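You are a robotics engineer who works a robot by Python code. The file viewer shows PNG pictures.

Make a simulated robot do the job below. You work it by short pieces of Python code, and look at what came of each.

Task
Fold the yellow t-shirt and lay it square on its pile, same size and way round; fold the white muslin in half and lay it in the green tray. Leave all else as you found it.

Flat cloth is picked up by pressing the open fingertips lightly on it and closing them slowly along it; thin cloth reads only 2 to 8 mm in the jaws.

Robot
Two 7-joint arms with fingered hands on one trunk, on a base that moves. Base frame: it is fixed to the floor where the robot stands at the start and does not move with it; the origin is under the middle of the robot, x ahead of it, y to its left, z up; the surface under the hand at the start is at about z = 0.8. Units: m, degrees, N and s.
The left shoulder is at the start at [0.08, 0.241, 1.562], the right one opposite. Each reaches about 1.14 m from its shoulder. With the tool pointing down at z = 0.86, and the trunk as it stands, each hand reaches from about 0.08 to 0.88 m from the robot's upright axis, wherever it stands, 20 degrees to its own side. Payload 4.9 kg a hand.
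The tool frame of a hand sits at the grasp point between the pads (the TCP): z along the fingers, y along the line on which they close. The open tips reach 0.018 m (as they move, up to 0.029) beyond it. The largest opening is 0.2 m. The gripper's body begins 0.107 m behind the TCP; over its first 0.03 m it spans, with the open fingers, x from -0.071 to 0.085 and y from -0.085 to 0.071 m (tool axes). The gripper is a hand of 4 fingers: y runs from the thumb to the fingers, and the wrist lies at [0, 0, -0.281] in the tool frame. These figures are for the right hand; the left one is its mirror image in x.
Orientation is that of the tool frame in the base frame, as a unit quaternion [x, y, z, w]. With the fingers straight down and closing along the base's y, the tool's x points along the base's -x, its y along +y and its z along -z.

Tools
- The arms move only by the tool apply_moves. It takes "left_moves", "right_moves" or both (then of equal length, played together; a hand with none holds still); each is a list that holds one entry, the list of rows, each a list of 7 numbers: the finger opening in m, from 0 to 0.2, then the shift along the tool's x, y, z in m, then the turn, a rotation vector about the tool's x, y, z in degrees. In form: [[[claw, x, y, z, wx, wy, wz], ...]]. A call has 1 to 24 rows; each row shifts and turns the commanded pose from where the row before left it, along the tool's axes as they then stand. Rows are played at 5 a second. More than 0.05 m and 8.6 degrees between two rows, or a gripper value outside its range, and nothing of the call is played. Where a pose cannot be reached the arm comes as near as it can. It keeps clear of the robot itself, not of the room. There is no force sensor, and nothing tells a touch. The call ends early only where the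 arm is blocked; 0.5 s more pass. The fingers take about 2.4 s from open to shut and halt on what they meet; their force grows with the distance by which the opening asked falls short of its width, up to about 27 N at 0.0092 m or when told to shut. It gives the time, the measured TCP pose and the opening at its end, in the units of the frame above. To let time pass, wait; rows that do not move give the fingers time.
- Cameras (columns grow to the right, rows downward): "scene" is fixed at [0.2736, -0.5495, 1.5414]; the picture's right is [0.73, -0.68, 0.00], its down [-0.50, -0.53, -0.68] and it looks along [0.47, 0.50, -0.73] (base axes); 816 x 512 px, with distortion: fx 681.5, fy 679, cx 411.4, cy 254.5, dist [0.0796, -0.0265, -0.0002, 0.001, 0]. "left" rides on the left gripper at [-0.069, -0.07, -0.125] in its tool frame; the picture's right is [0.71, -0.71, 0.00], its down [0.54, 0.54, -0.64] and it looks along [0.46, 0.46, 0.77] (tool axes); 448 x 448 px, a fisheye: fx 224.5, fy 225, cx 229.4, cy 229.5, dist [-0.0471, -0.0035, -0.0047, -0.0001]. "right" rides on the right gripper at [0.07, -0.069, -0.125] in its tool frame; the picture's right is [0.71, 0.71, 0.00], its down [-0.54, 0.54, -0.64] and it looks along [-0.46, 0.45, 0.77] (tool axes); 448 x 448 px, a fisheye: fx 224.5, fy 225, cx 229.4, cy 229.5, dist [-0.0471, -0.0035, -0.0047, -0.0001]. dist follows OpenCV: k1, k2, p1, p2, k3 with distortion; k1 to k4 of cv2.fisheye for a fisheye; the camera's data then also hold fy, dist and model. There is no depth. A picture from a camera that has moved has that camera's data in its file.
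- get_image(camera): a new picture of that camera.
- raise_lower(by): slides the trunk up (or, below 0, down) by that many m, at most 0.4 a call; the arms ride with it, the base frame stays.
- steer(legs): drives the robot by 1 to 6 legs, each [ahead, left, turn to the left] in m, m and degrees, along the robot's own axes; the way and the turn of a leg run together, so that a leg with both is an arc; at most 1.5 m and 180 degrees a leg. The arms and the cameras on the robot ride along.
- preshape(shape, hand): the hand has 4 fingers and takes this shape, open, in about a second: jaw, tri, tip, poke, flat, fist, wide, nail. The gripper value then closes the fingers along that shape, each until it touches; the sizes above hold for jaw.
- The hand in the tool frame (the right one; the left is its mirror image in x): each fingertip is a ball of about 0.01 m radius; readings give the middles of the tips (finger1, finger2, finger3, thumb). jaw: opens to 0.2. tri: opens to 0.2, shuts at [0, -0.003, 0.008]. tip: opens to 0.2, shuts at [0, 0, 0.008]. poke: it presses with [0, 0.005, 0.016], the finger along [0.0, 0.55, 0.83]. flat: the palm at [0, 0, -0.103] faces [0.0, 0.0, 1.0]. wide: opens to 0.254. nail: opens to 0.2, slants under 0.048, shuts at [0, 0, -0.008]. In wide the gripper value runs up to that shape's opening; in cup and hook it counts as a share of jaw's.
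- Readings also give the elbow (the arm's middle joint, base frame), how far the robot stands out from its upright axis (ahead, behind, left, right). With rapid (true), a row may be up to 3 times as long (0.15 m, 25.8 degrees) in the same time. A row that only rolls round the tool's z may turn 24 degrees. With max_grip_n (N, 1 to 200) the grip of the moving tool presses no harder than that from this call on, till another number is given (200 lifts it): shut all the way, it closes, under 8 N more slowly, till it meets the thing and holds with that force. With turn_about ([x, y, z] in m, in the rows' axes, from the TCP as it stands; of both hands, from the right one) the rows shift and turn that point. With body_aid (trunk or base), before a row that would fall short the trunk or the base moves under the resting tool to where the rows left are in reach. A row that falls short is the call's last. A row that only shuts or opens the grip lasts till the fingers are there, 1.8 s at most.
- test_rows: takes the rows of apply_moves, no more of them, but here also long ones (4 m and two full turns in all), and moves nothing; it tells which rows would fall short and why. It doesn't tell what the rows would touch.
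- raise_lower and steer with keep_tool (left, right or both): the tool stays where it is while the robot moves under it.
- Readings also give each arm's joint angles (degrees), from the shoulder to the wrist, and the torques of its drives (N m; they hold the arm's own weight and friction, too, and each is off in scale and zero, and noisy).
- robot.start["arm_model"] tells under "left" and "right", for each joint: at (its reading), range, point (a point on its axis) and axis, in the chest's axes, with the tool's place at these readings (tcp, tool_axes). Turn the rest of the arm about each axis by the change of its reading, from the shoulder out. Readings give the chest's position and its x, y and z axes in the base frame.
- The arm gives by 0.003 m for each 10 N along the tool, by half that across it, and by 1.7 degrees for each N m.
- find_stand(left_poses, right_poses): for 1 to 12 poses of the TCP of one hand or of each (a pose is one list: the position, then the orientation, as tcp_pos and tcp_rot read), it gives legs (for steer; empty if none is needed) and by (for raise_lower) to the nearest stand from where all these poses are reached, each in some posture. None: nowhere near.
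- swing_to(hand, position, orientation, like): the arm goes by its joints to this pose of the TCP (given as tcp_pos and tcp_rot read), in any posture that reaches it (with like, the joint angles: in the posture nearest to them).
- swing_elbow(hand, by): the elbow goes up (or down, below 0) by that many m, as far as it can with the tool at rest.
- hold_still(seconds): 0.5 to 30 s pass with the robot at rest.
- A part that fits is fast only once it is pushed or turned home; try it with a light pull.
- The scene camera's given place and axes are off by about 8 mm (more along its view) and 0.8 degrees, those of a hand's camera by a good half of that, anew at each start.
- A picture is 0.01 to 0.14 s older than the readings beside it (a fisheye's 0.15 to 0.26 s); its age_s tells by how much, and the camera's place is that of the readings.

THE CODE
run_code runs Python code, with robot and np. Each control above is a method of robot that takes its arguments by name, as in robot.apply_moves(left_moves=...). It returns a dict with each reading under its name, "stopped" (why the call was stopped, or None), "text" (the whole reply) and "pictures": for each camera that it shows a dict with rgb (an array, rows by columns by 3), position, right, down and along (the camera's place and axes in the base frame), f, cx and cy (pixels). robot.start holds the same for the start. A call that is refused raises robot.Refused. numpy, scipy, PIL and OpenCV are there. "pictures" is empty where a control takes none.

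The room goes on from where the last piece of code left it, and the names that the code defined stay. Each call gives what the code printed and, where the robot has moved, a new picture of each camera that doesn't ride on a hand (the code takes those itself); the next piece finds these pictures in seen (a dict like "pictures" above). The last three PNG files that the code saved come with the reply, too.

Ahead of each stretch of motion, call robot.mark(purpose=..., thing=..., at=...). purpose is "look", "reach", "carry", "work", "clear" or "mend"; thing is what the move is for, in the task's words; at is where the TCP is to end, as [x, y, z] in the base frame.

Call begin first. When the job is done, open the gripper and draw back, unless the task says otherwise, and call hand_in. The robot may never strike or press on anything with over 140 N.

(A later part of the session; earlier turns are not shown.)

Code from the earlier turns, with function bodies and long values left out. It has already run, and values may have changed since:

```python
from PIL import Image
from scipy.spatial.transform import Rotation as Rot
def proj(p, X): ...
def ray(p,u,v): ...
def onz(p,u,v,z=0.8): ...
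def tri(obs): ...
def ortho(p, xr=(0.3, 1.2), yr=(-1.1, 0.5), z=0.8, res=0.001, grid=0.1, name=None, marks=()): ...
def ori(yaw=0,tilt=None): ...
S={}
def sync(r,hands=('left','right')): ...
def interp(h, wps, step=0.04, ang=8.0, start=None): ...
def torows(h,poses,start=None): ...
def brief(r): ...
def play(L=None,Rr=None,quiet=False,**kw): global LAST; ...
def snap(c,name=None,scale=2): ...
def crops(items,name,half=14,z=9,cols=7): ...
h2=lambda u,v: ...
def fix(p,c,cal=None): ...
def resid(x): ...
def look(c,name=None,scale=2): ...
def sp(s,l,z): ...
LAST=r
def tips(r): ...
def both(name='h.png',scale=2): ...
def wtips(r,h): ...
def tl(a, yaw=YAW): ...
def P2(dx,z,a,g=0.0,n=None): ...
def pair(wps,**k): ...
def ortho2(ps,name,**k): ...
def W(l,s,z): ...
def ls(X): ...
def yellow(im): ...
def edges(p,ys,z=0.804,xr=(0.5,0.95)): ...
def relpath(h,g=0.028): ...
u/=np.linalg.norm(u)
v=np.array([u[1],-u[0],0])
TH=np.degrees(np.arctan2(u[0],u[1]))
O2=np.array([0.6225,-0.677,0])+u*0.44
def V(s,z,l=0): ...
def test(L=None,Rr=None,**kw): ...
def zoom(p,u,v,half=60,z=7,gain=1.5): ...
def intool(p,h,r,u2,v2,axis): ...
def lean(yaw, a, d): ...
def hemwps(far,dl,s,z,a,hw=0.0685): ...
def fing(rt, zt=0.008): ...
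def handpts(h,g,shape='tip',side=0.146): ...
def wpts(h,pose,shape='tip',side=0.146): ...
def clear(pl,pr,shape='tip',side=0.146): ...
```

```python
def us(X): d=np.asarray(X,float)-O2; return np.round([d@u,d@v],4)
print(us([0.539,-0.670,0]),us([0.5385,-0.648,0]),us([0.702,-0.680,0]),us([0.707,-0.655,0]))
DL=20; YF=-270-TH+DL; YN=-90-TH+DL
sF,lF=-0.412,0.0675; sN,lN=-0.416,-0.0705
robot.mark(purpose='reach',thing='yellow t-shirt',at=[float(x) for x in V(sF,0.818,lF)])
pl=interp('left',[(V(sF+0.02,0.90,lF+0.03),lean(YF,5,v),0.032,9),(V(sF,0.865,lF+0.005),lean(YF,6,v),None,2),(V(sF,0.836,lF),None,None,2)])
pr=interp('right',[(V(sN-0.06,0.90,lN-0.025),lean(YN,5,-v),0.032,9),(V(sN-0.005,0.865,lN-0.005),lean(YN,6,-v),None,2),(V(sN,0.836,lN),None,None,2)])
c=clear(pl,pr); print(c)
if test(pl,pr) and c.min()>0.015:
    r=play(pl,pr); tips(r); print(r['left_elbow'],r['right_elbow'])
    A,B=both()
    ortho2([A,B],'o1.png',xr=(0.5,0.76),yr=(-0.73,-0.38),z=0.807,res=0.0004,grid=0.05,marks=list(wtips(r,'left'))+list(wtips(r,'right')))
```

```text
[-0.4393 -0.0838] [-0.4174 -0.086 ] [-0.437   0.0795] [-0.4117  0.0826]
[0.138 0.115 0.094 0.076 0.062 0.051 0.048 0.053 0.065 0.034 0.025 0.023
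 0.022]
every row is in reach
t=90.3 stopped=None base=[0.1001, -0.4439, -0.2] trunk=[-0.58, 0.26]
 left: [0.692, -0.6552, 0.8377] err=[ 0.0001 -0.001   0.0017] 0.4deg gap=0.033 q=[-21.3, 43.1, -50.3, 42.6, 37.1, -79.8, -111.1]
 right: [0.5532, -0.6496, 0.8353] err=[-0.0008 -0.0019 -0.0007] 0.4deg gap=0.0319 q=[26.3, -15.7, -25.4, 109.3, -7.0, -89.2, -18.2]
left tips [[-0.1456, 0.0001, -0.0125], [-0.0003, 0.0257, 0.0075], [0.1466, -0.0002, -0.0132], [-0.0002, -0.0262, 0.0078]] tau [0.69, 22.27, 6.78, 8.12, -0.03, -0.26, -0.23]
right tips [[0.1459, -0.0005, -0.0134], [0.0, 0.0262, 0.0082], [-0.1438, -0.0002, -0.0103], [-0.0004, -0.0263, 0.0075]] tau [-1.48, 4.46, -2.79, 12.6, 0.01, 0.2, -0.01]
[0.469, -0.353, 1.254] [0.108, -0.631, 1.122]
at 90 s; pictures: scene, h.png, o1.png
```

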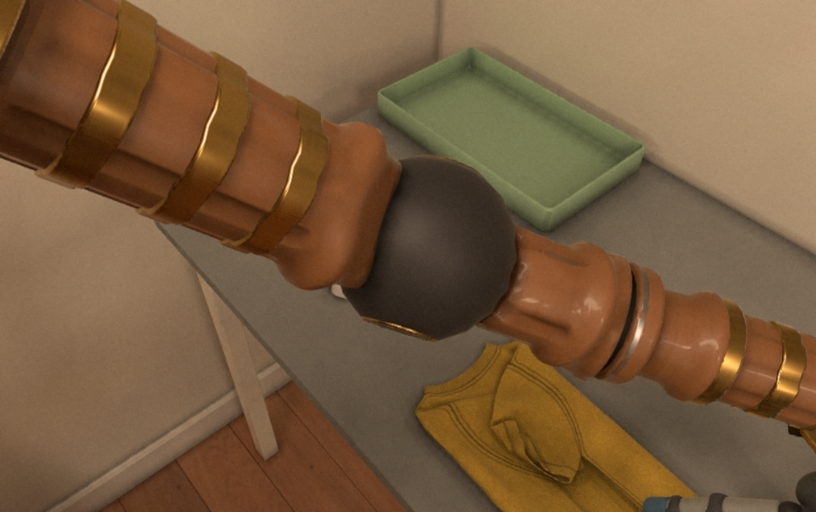

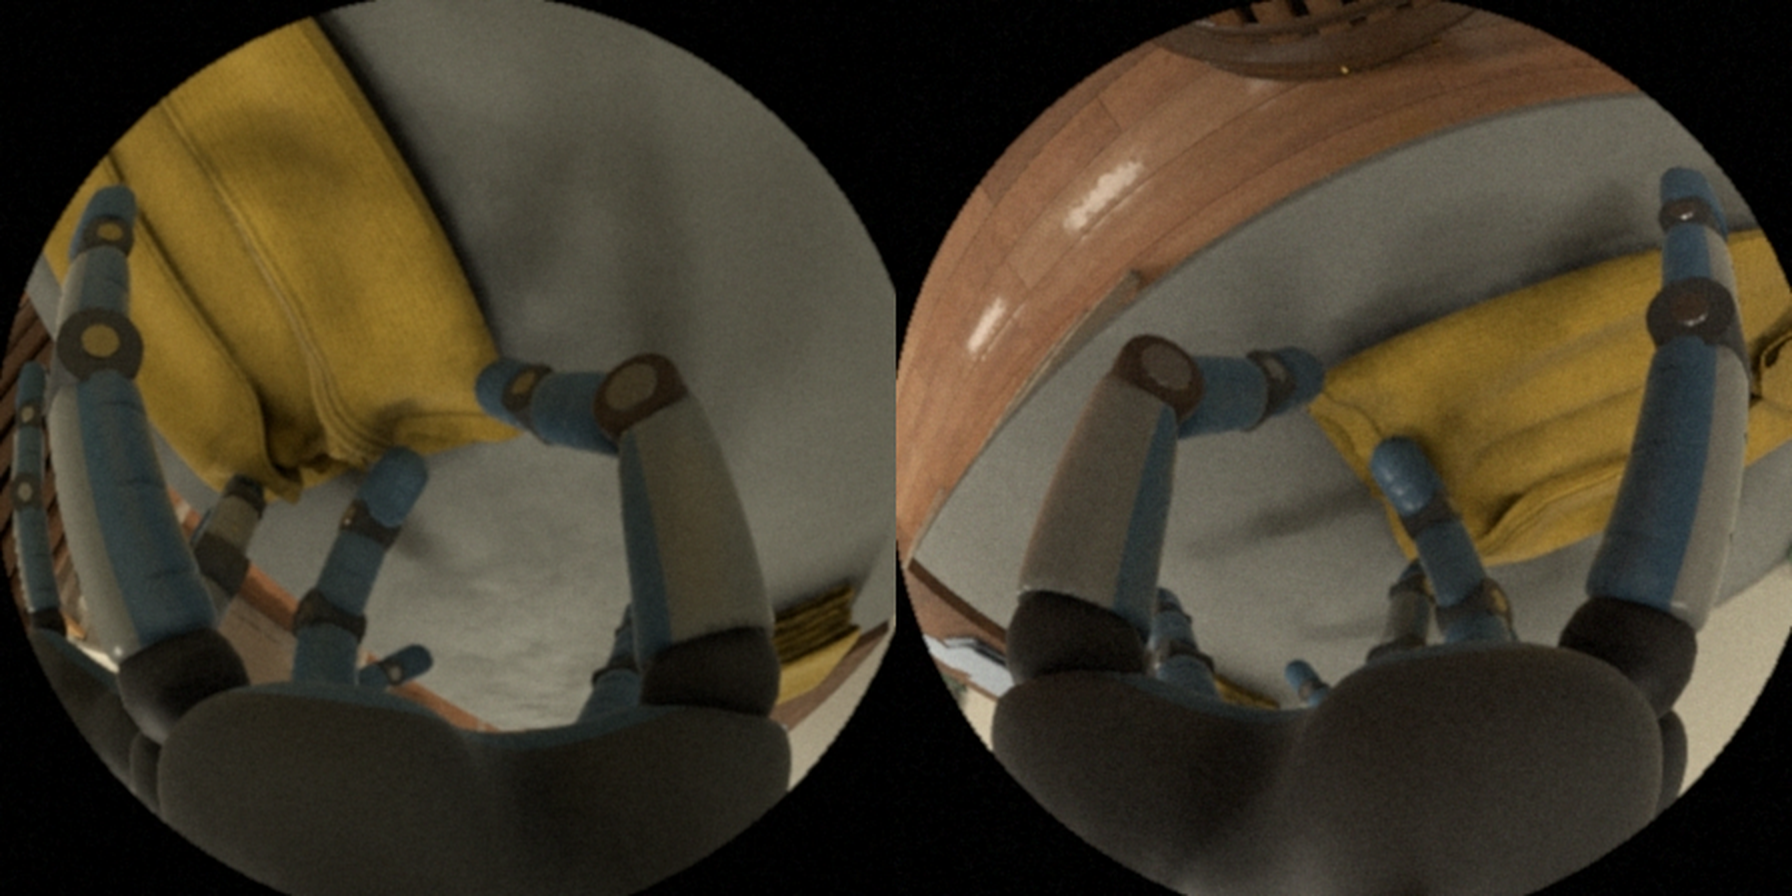

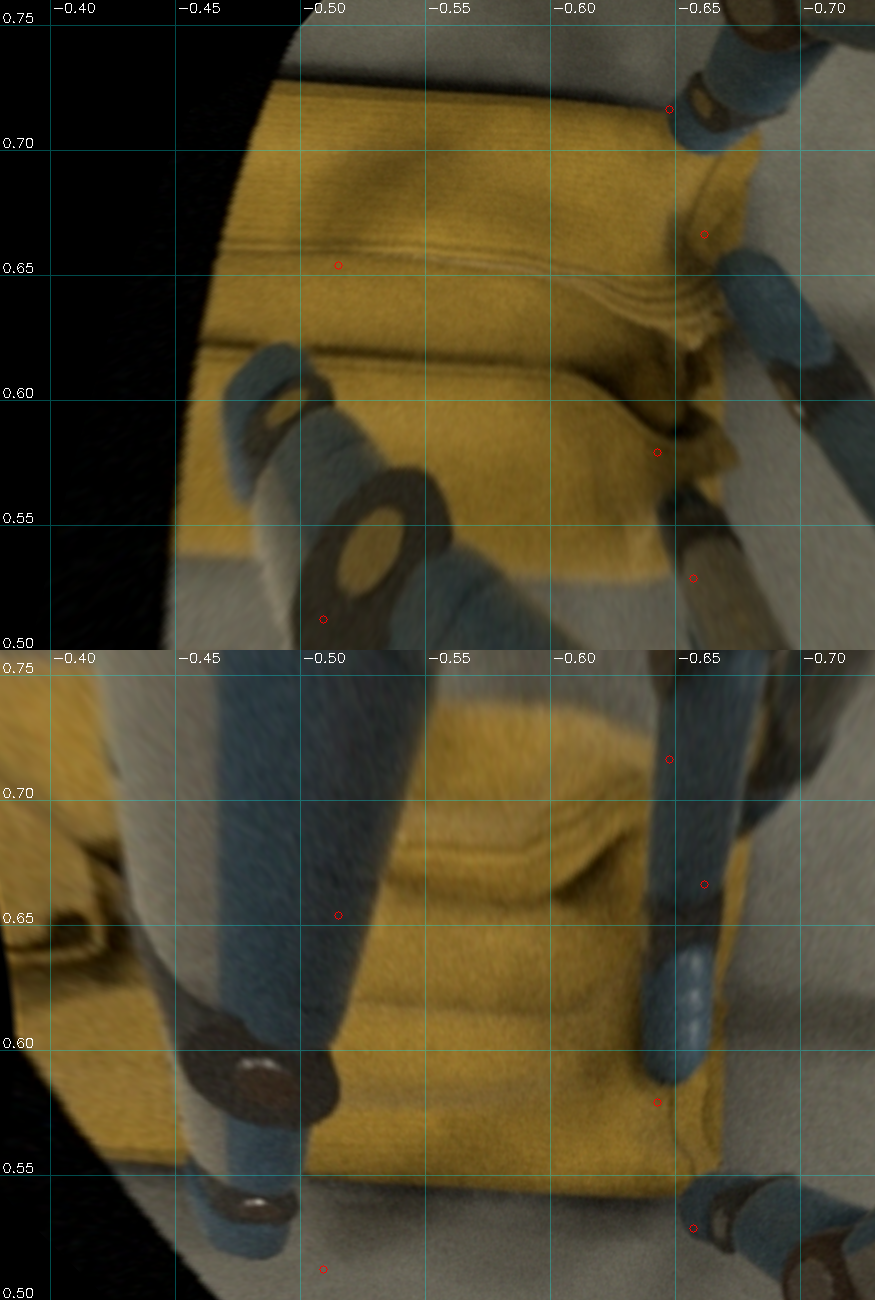

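```python
sF,lF=-0.408,0.0725; sN,lN=-0.413,-0.065
pl=interp('left',[(V(sF,0.828,lF),None,0.040,2),(V(sF,0.8175,lF),None,None,2),(None,None,None,1),(V(sF,0.8168,lF),None,0.0,9),(None,None,0.0,1)])
pr=interp('right',[(V(sN,0.828,lN),None,0.040,2),(V(sN,0.818,lN),None,None,2),(None,None,None,1),(V(sN,0.8172,lN),None,0.0,9),(None,None,0.0,1)])
print(clear(pl,pr))
r=play(pl,pr); tips(r)
A,B=both()
Image.fromarray(np.hstack([zoom(A,225,222),zoom(B,229,212),])).save('c.png')
```

```text
[0.021 0.02  0.02  0.02  0.02  0.02  0.021 0.022 0.023 0.024 0.025 0.026
 0.028 0.029 0.029]
t=95.8 stopped=None base=[0.1001, -0.4439, -0.3] trunk=[-0.58, 0.26]
 left: [0.6969, -0.651, 0.8179] err=[-0.0003 -0.0004  0.0011] 0.2deg gap=0.0178 q=[-23.1, 43.9, -49.5, 36.8, 38.1, -75.8, -113.5]
 right: [0.5589, -0.6469, 0.817] err=[-0.0008 -0.0017 -0.0002] 0.3deg gap=0.0181 q=[26.2, -15.0, -25.5, 106.2, -6.5, -86.5, -17.7]
left tips [[-0.127, 0.0001, 0.0026], [0.0003, 0.0079, 0.0019], [0.117, 0.0, 0.005], [-0.0001, -0.0093, 0.004]] tau [-0.68, 23.04, 6.02, 6.74, 0.03, -0.44, -0.33]
right tips [[0.1191, -0.0004, 0.0053], [0.0001, 0.0069, 0.0024], [-0.1156, -0.0001, 0.0058], [-0.0002, -0.0108, 0.0038]] tau [-0.87, 5.06, -1.86, 11.75, -0.3, 0.25, -0.04]
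at 96 s; pictures: scene, h.png, c.png
```

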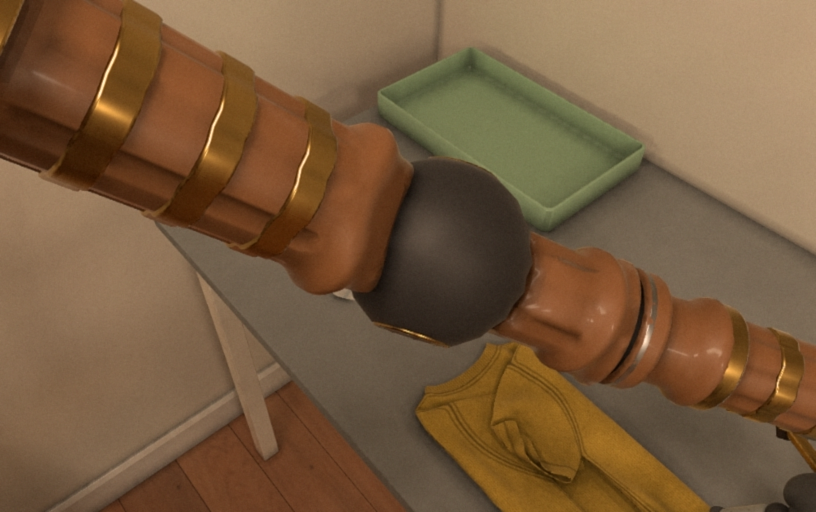

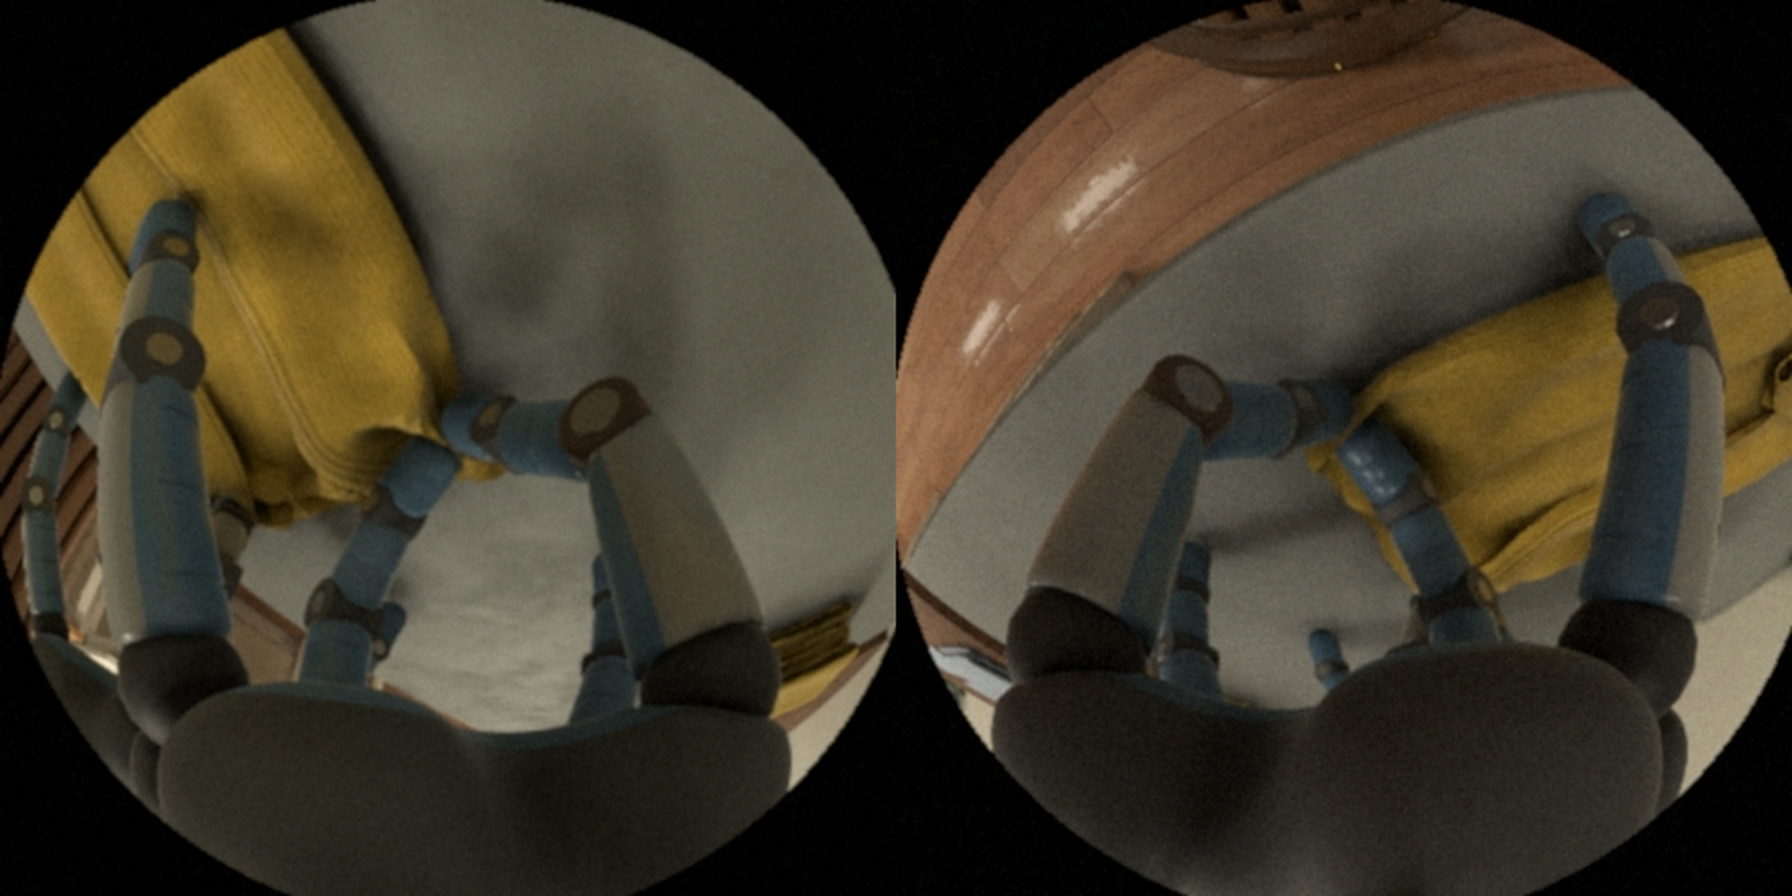

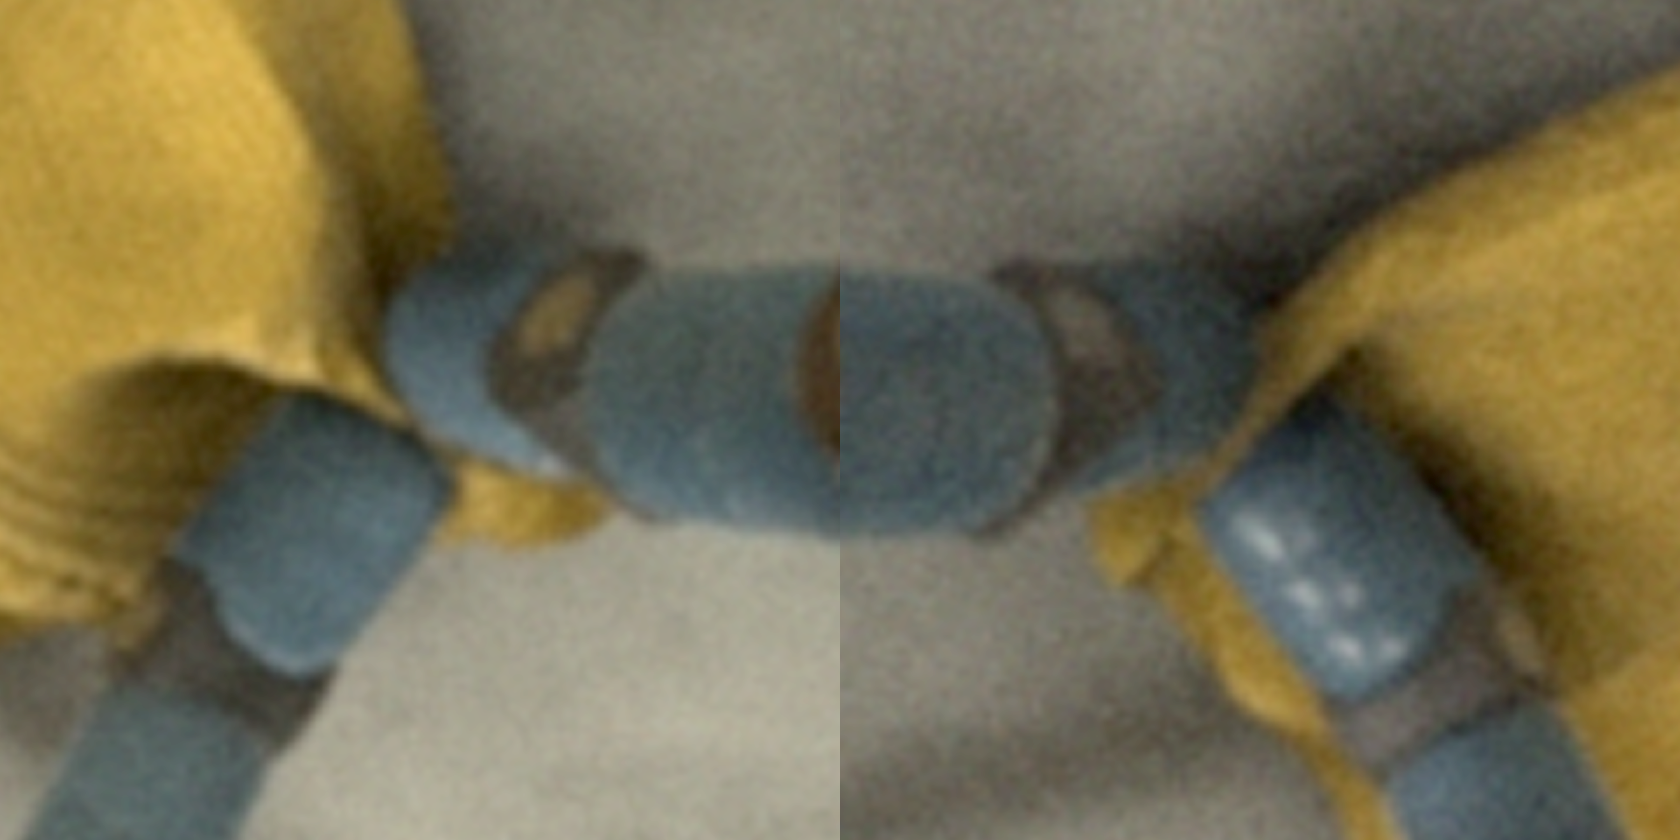

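```python
Sx=look('scene'); print(us(onz(Sx,422,387,0.804)),us(onz(Sx,485,345,0.804)))
def arc(ws):
    L=[(V(s+0.0025,z,0.004+hw),lean(YF,a,v),0,n) for s,z,hw,a,n in ws]; R_=[(V(s-0.0025,z,0.004-hw),lean(YN,a,-v),0,n) for s,z,hw,a,n in ws]
    return interp('left',L),interp('right',R_)
W1=[(-0.408,0.845,0.072,7,2),(-0.385,0.895,0.076,8,2),(-0.32,0.935,0.077,10,3),(-0.24,0.945,0.077,12,3)]
W2=[(-0.16,0.925,0.077,12,3),(-0.10,0.885,0.077,12,3),(-0.07,0.85,0.077,12,2)]
robot.mark(purpose='work',thing='yellow t-shirt',at=[float(x) for x in V(-0.065,0.845,0.08)])
pl,pr=arc(W1+W2); print(clear(pl,pr,side=0.116))
if test(pl,pr):
    r=play(*arc(W1)); print(r['left_elbow'],r['right_elbow'])
    A,B=both()
```

```text
[ 0.0034 -0.0543] [0.0007 0.0516]
[0.033 0.036 0.04  0.045 0.046 0.048 0.049 0.051 0.052 0.053 0.053 0.053
 0.053 0.053 0.053 0.053 0.053 0.053]
every row is in reach
t=99.5 stopped=None base=[0.1001, -0.4438, -0.2] trunk=[-0.58, 0.26]
 left: [0.7183, -0.4813, 0.9457] err=[-0.0003 -0.0001  0.0007] 0.3deg gap=0.0178 q=[5.9, 36.0, -53.0, 73.3, 35.9, -105.2, -118.0]
 right: [0.564, -0.4753, 0.9445] err=[-0.0007 -0.0008 -0.0005] 0.3deg gap=0.0183 q=[8.9, -8.7, -38.1, 117.4, -11.7, -99.9, 9.0]
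[0.464, -0.209, 1.215] [0.145, -0.655, 1.115]
at 100 s; pictures: scene, h.png
```

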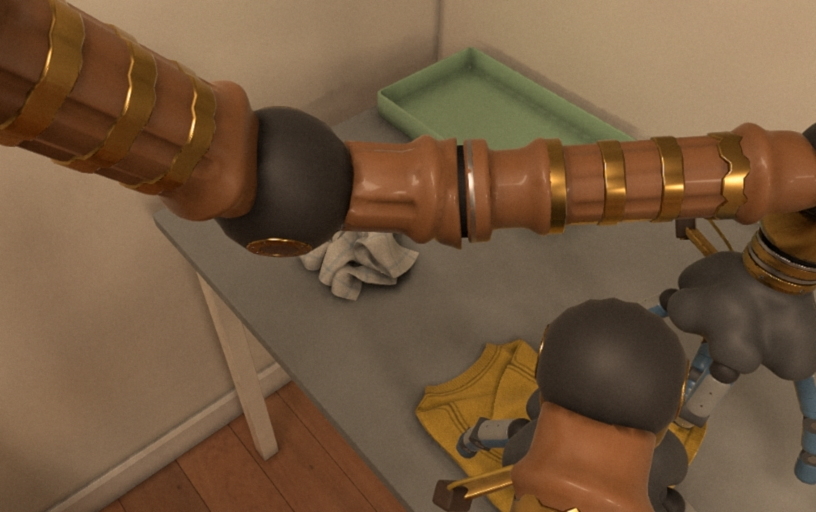

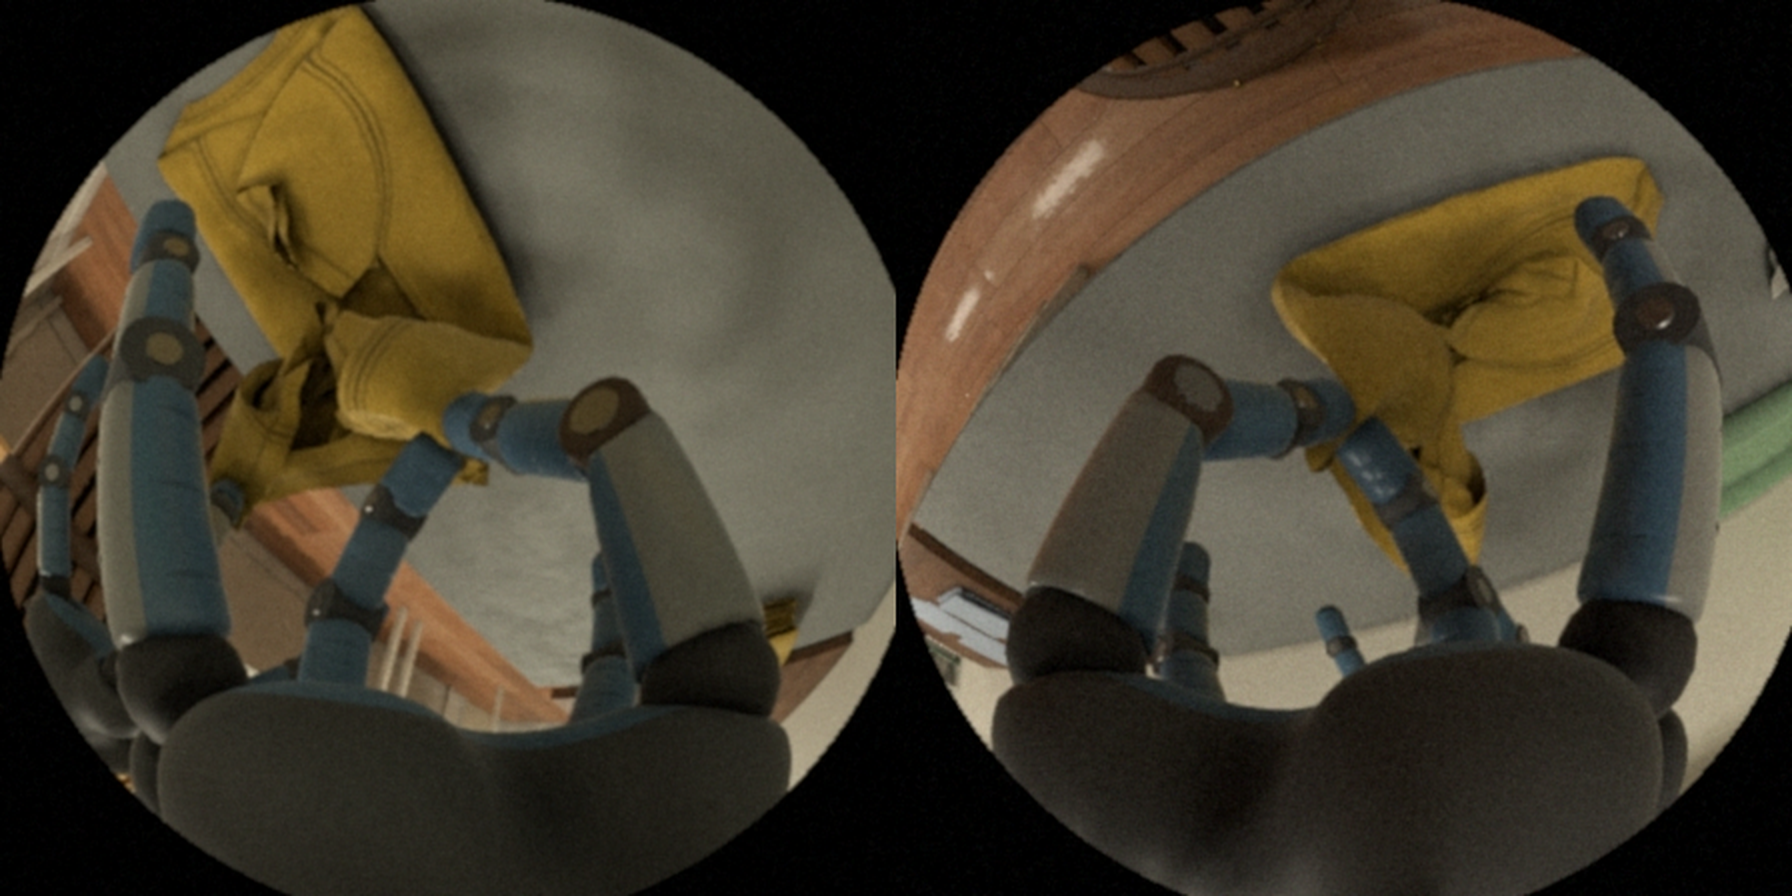

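```python
r=play(*arc(W2)); print(r['left_elbow'],r['right_elbow'])
A,B=both(); Sx=look('scene')
ortho2([A,B,Sx],'o1.png',xr=(0.5,0.8),yr=(-0.6,-0.18),z=0.818,res=0.0006,grid=0.05)
```

```text
t=102.3 stopped=None base=[0.1002, -0.4439, -0.2] trunk=[-0.58, 0.26]
 left: [0.7307, -0.3116, 0.8512] err=[-0.0007  0.0001  0.0012] 0.1deg gap=0.0178 q=[23.8, 29.6, -56.3, 69.7, 29.1, -98.2, -136.0]
 right: [0.5763, -0.3069, 0.8494] err=[-0.0012 -0.0019 -0.0006] 0.3deg gap=0.0183 q=[-4.0, 10.4, -52.2, 89.2, -2.1, -89.3, 39.9]
[0.414, -0.139, 1.185] [0.279, -0.646, 1.127]
at 102 s; pictures: scene, h.png, o1.png
```

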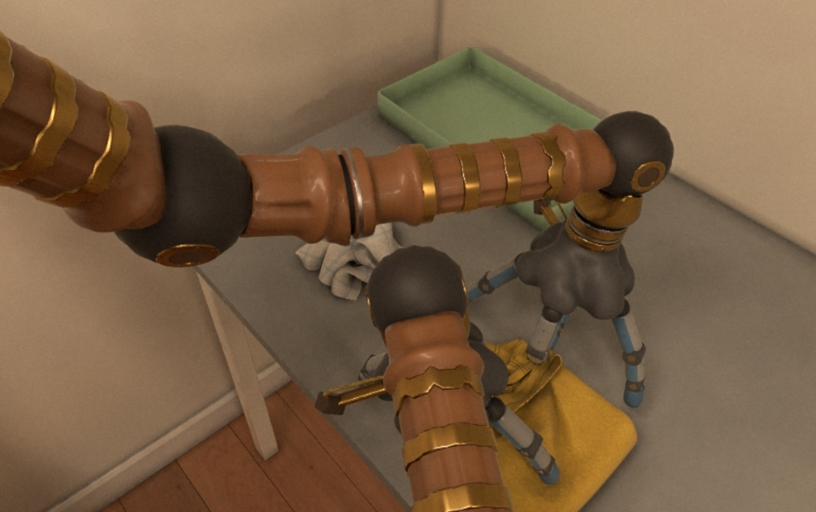

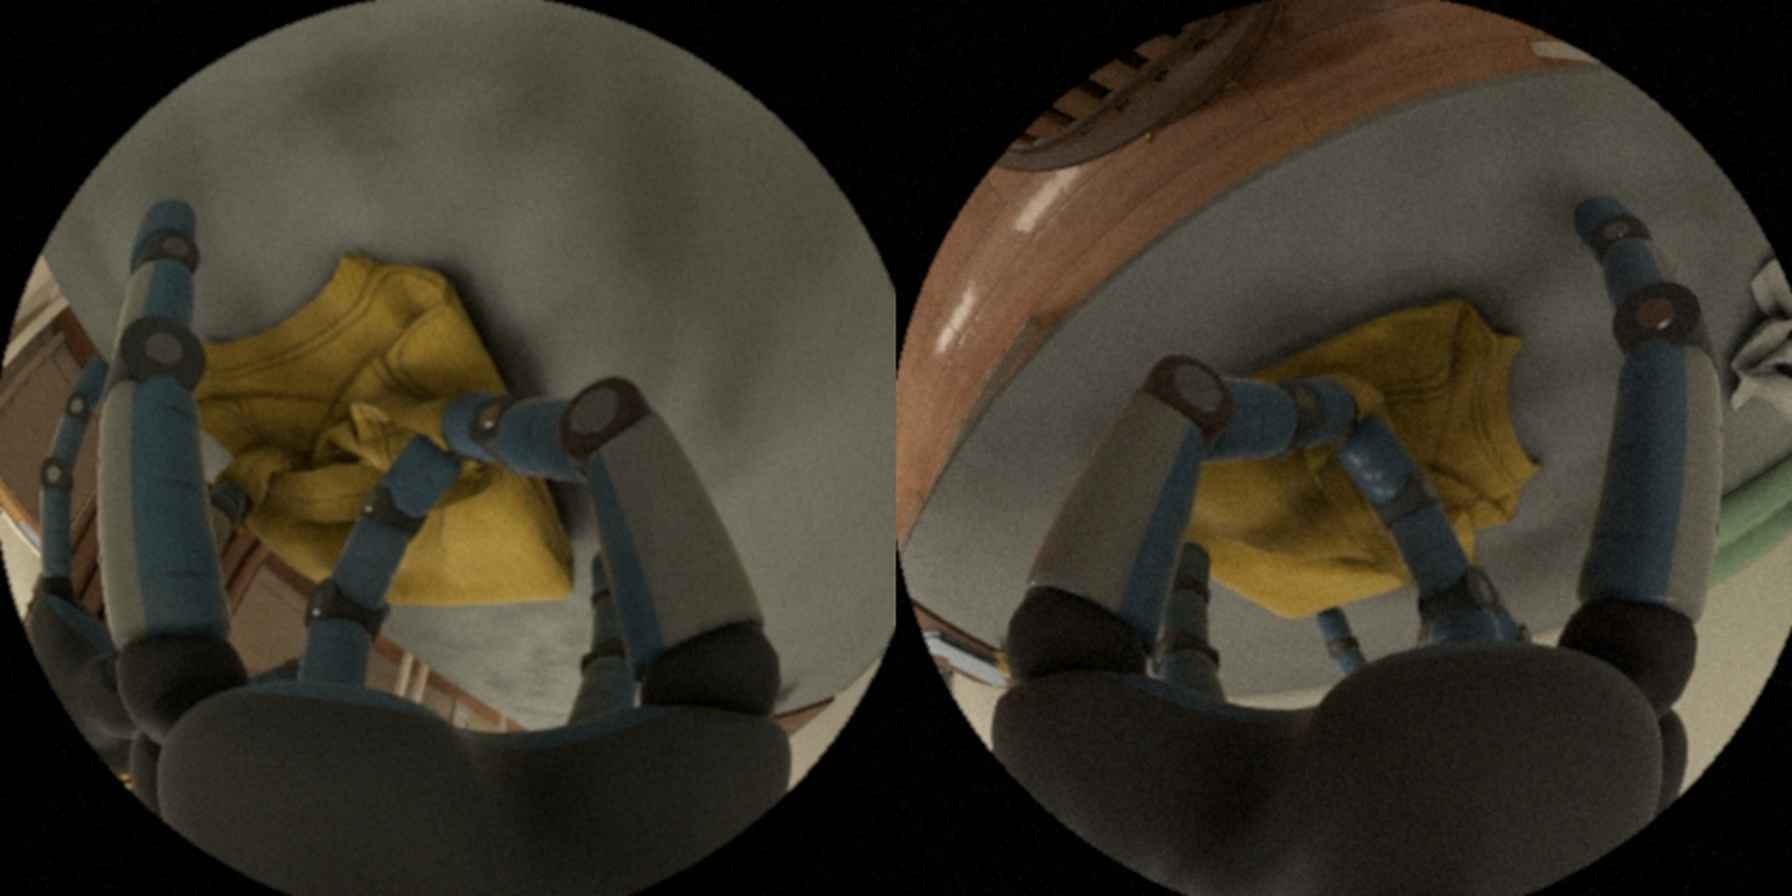

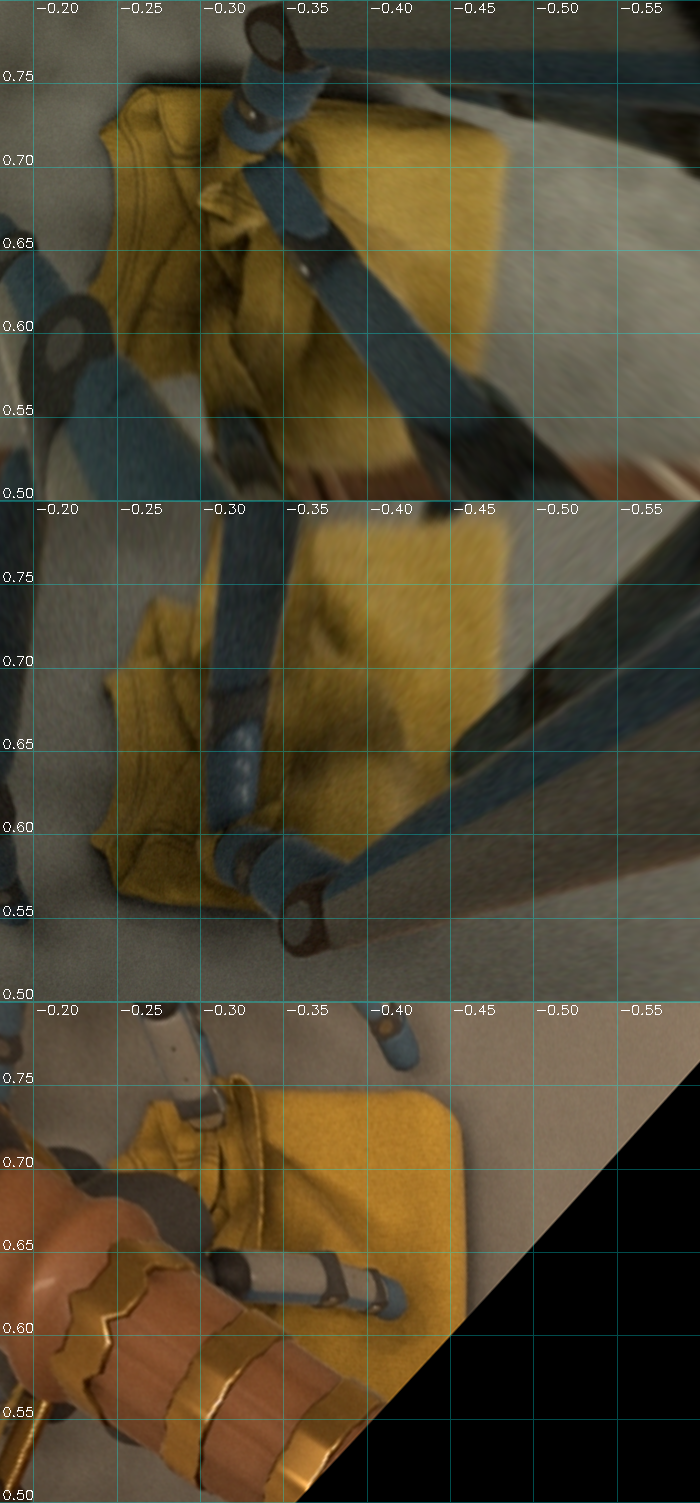

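```python
pl=interp('left',[(V(-0.058,0.839,0.081),lean(YF,11,v),0,3)]); pr=interp('right',[(V(-0.058,0.839,-0.073),lean(YN,11,-v),0,3)])
play(pl,pr,quiet=True)
robot.mark(purpose='clear',thing='yellow t-shirt',at=[0.76,-0.22,0.97])
pl=interp('left',[(V(-0.058,0.841,0.081),None,0.03,3),(V(-0.05,0.875,0.085),None,0.036,2),(V(0.0,0.96,0.10),lean(YF,4,v),0.036,4)])
pr=interp('right',[(V(-0.058,0.841,-0.073),None,0.03,3),(V(-0.055,0.875,-0.077),None,0.036,2),(V(-0.13,0.96,-0.085),lean(YN,4,-v),0.036,4)])
print(clear(pl,pr))
if test(pl,pr):
    r=play(pl,pr)
    A,B=both(); Sx=look('scene')
    ortho2([A,B,Sx],'o1.png',xr=(0.5,0.8),yr=(-0.6,-0.18),z=0.818,res=0.0006,grid=0.05)
```

```text
[0.049 0.046 0.043 0.043 0.045 0.036 0.042 0.06  0.084]
every row is in reach
t=107.5 stopped=None base=[0.1001, -0.4439, -0.3] trunk=[-0.58, 0.26]
 left: [0.7549, -0.2458, 0.9616] err=[-0.0006  0.      0.0016] 0.3deg gap=0.0349 q=[35.5, 28.4, -56.3, 88.8, 25.4, -107.9, -139.9]
 right: [0.5592, -0.3639, 0.9594] err=[-0.002  -0.0024 -0.0006] 0.2deg gap=0.0355 q=[0.9, 8.1, -47.4, 106.8, 2.8, -109.7, 31.2]
at 108 s; pictures: scene, h.png, o1.png
```

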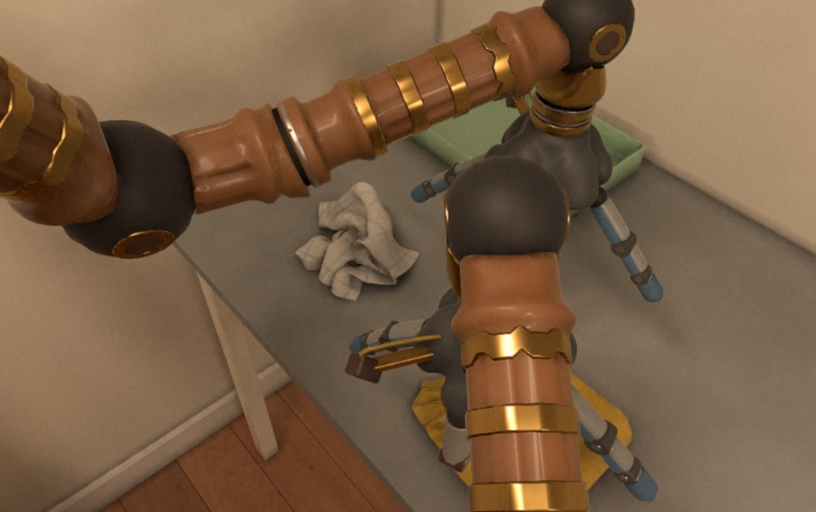

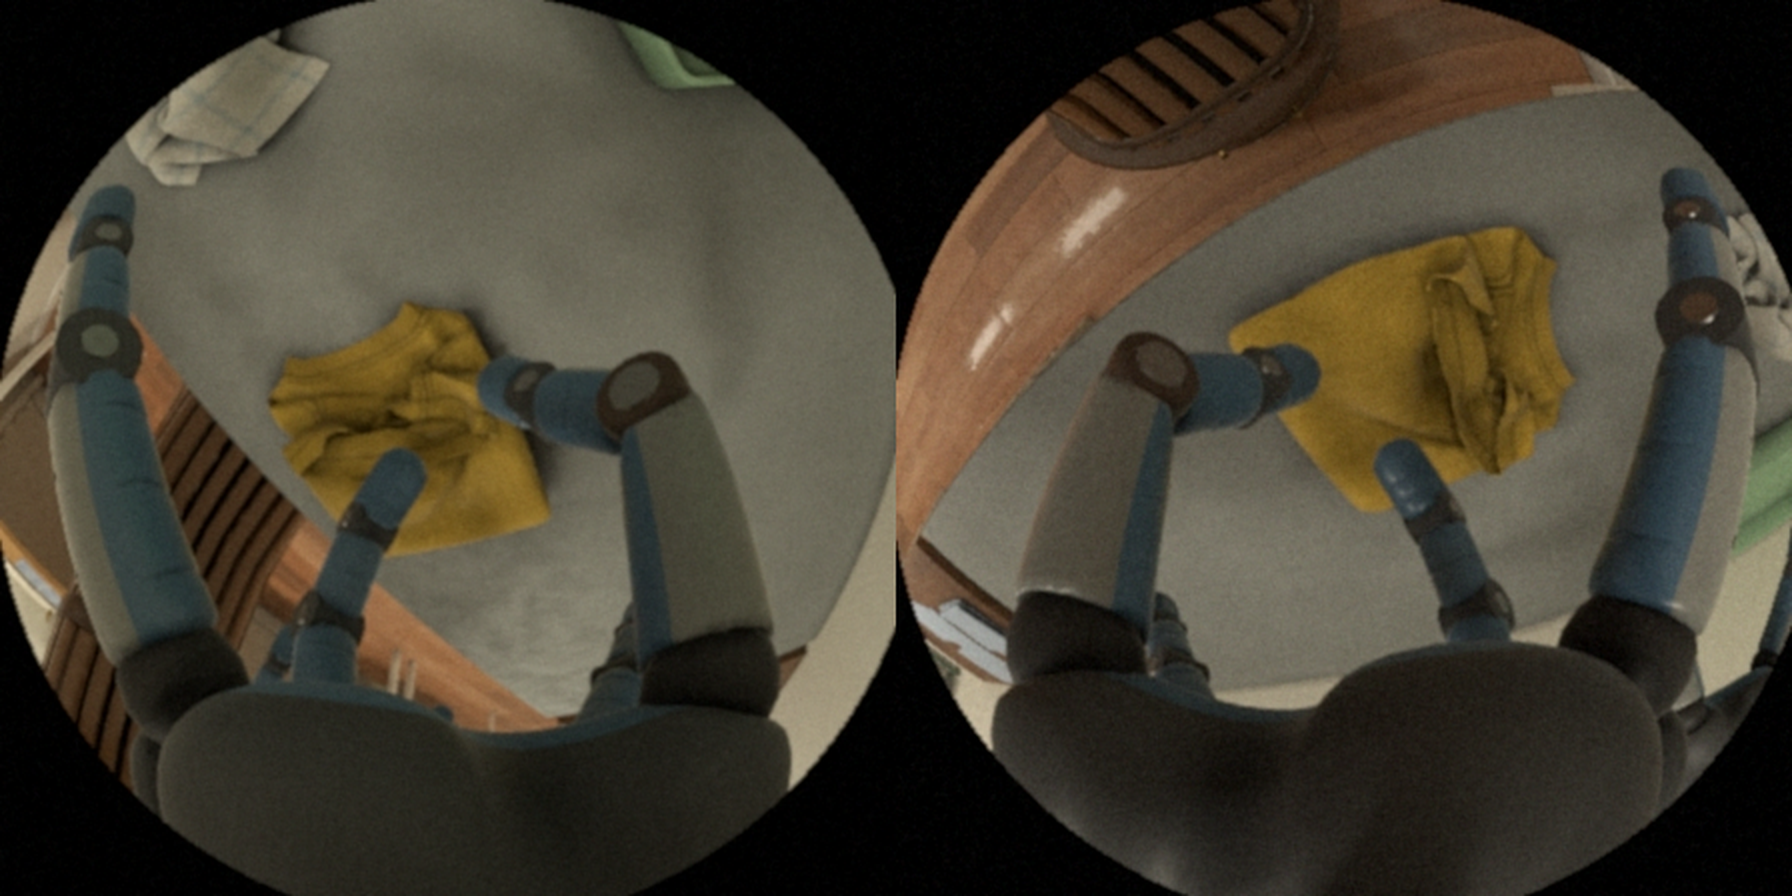

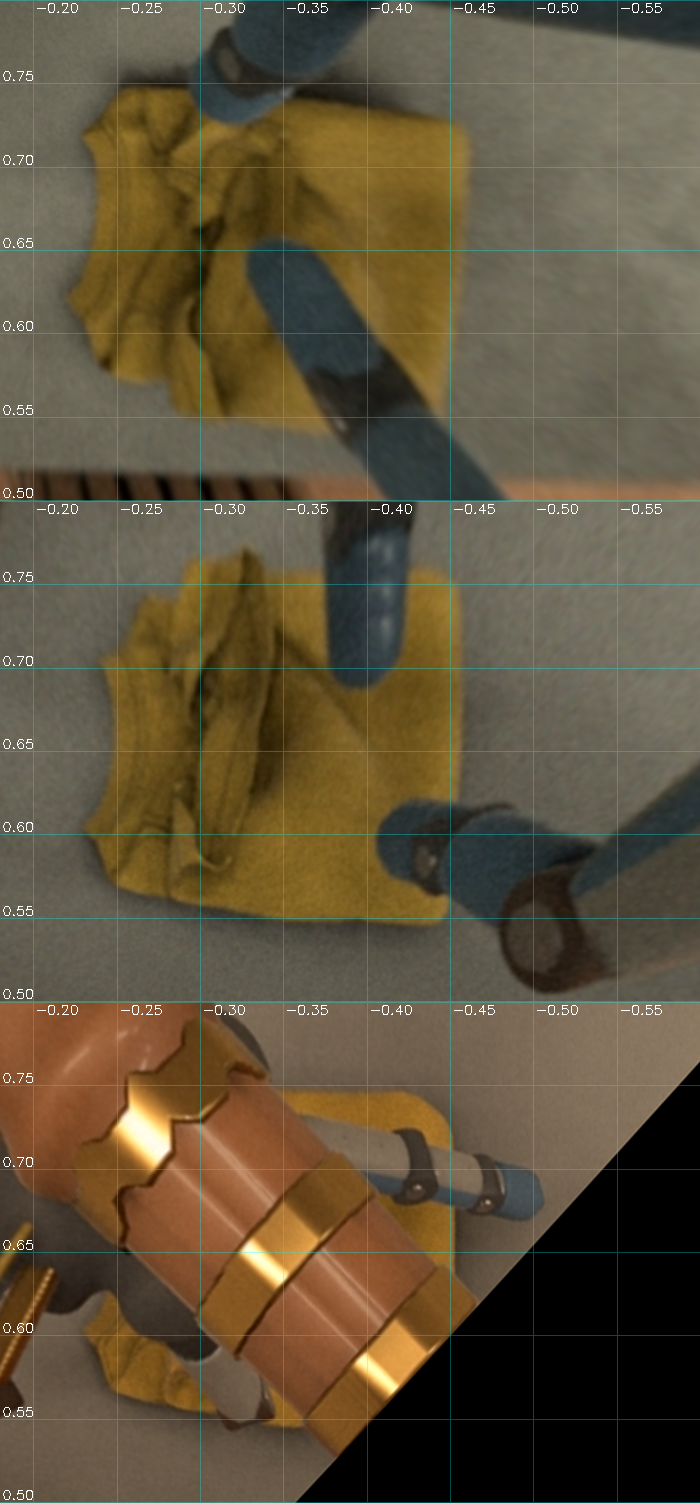

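```python
cur=lambda h,g=None:(S[h]['p'],S[h]['R'],S[h]['g'] if g is None else g)
print('preshape clearance',clear([cur('left',0.2)],[cur('right',0.2)],shape='jaw'))
def lean2(yaw,vec):
    vec=np.array(vec,float); a=np.linalg.norm(vec)
    return lean(yaw,a,vec/a) if a>1e-6 else ori(yaw)
YL3=-135-TH; YR3=45-TH; sP=-0.208; l0=0.002; hw=0.066
RL=lean2(YL3,-v*4-u*9); RR=lean2(YR3,v*4-u*9)
stL=dict(S['left'],g=0.2); stR=dict(S['right'],g=0.2)
pl=interp('left',[(V(-0.02,0.96,0.03),lean2(-210,[0,0,0]),0.12,6),(V(-0.12,0.93,-0.08),lean2(-160,-v*3-u*5),0.05,7),(V(sP,0.885,l0-hw-0.005),RL,0.037,4),(V(sP,0.862,l0-hw),RL,0.037,2)],start=stL)
pr=interp('right',[(V(-0.27,0.95,-0.02),lean2(-30,[0,0,0]),0.12,6),(V(-0.27,0.92,0.075),lean2(20,v*3-u*5),0.05,7),(V(sP,0.885,l0+hw+0.005),RR,0.037,4),(V(sP,0.862,l0+hw),RR,0.037,2)],start=stR)
print(clear(pl,pr,shape='jaw'))
print(max(np.linalg.norm(x[4:]) for x in torows('left',pl)+torows('right',pr)), max(np.linalg.norm(x[1:4]) for x in torows('left',pl)+torows('right',pr)))
test(pl,pr)
```

```text
preshape clearance [0.034]
[0.035 0.038 0.046 0.056 0.068 0.082 0.067 0.057 0.052 0.053 0.059 0.068
 0.082 0.065 0.058 0.039 0.03  0.025 0.02 ]
7.418293105709955 0.02577951383043004
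every row is in reach
at 108 s; pictures: scene
```

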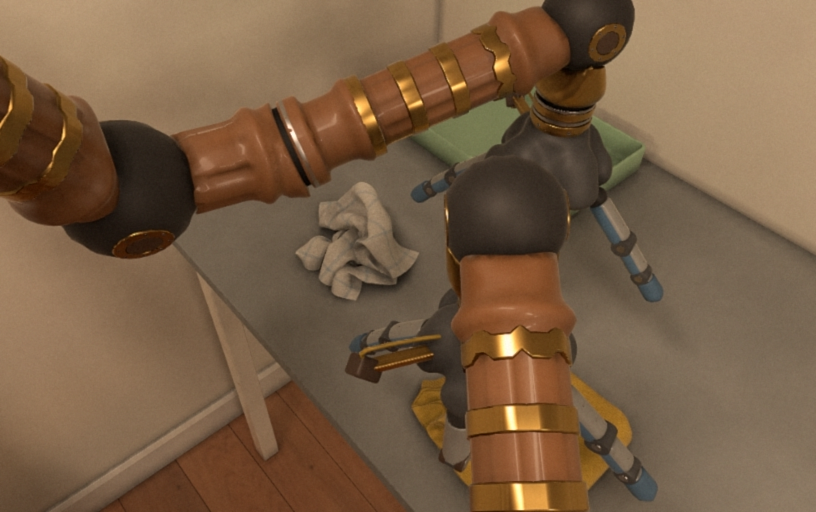

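```python
robot.mark(purpose='reach',thing='yellow t-shirt',at=[float(x) for x in V(sP,0.824,l0+hw)])
robot.preshape(shape='jaw',hand='left'); r=robot.preshape(shape='jaw',hand='right'); print(r['left_finger_gap'],r['right_finger_gap'])
S['left']['g']=S['right']['g']=0.2
r=play(pl,pr); tips(r); print(r['left_elbow'],r['right_elbow'])
A,B=both(); Sx=look('scene')
ortho2([A,B,Sx],'o1.png',xr=(0.5,0.8),yr=(-0.6,-0.18),z=0.818,res=0.0006,grid=0.05,marks=list(wtips(r,'left'))+list(wtips(r,'right')))
```

```text
0.1999 0.1928
t=114.5 stopped=None base=[0.1001, -0.4439, -0.3] trunk=[-0.58, 0.26]
 left: [0.5758, -0.4425, 0.8638] err=[-0.0004 -0.0017  0.0018] 0.2deg gap=0.0363 q=[30.1, 3.2, -69.7, 98.2, -6.8, -101.1, -10.5]
 right: [0.707, -0.4531, 0.8614] err=[-0.0009 -0.0023 -0.0006] 0.3deg gap=0.0367 q=[16.6, 21.3, -50.2, 79.7, 25.9, -91.4, -98.1]
left tips [[-0.0283, 0.0006, 0.0087], [0.0002, 0.0277, 0.0076], [0.0279, -0.0006, 0.0078], [0.0001, -0.0281, 0.0083]] tau [-0.02, 2.87, 1.65, 10.12, -0.38, -0.19, -0.16]
right tips [[0.0279, 0.0002, 0.0085], [-0.0002, 0.0278, 0.0079], [-0.0278, -0.0001, 0.0081], [-0.0001, -0.0281, 0.0079]] tau [-1.19, 21.09, 3.29, 11.79, 0.4, -0.1, -0.03]
[0.233, -0.218, 1.116] [0.364, -0.71, 1.155]
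at 114 s; pictures: scene, h.png, o1.png
```

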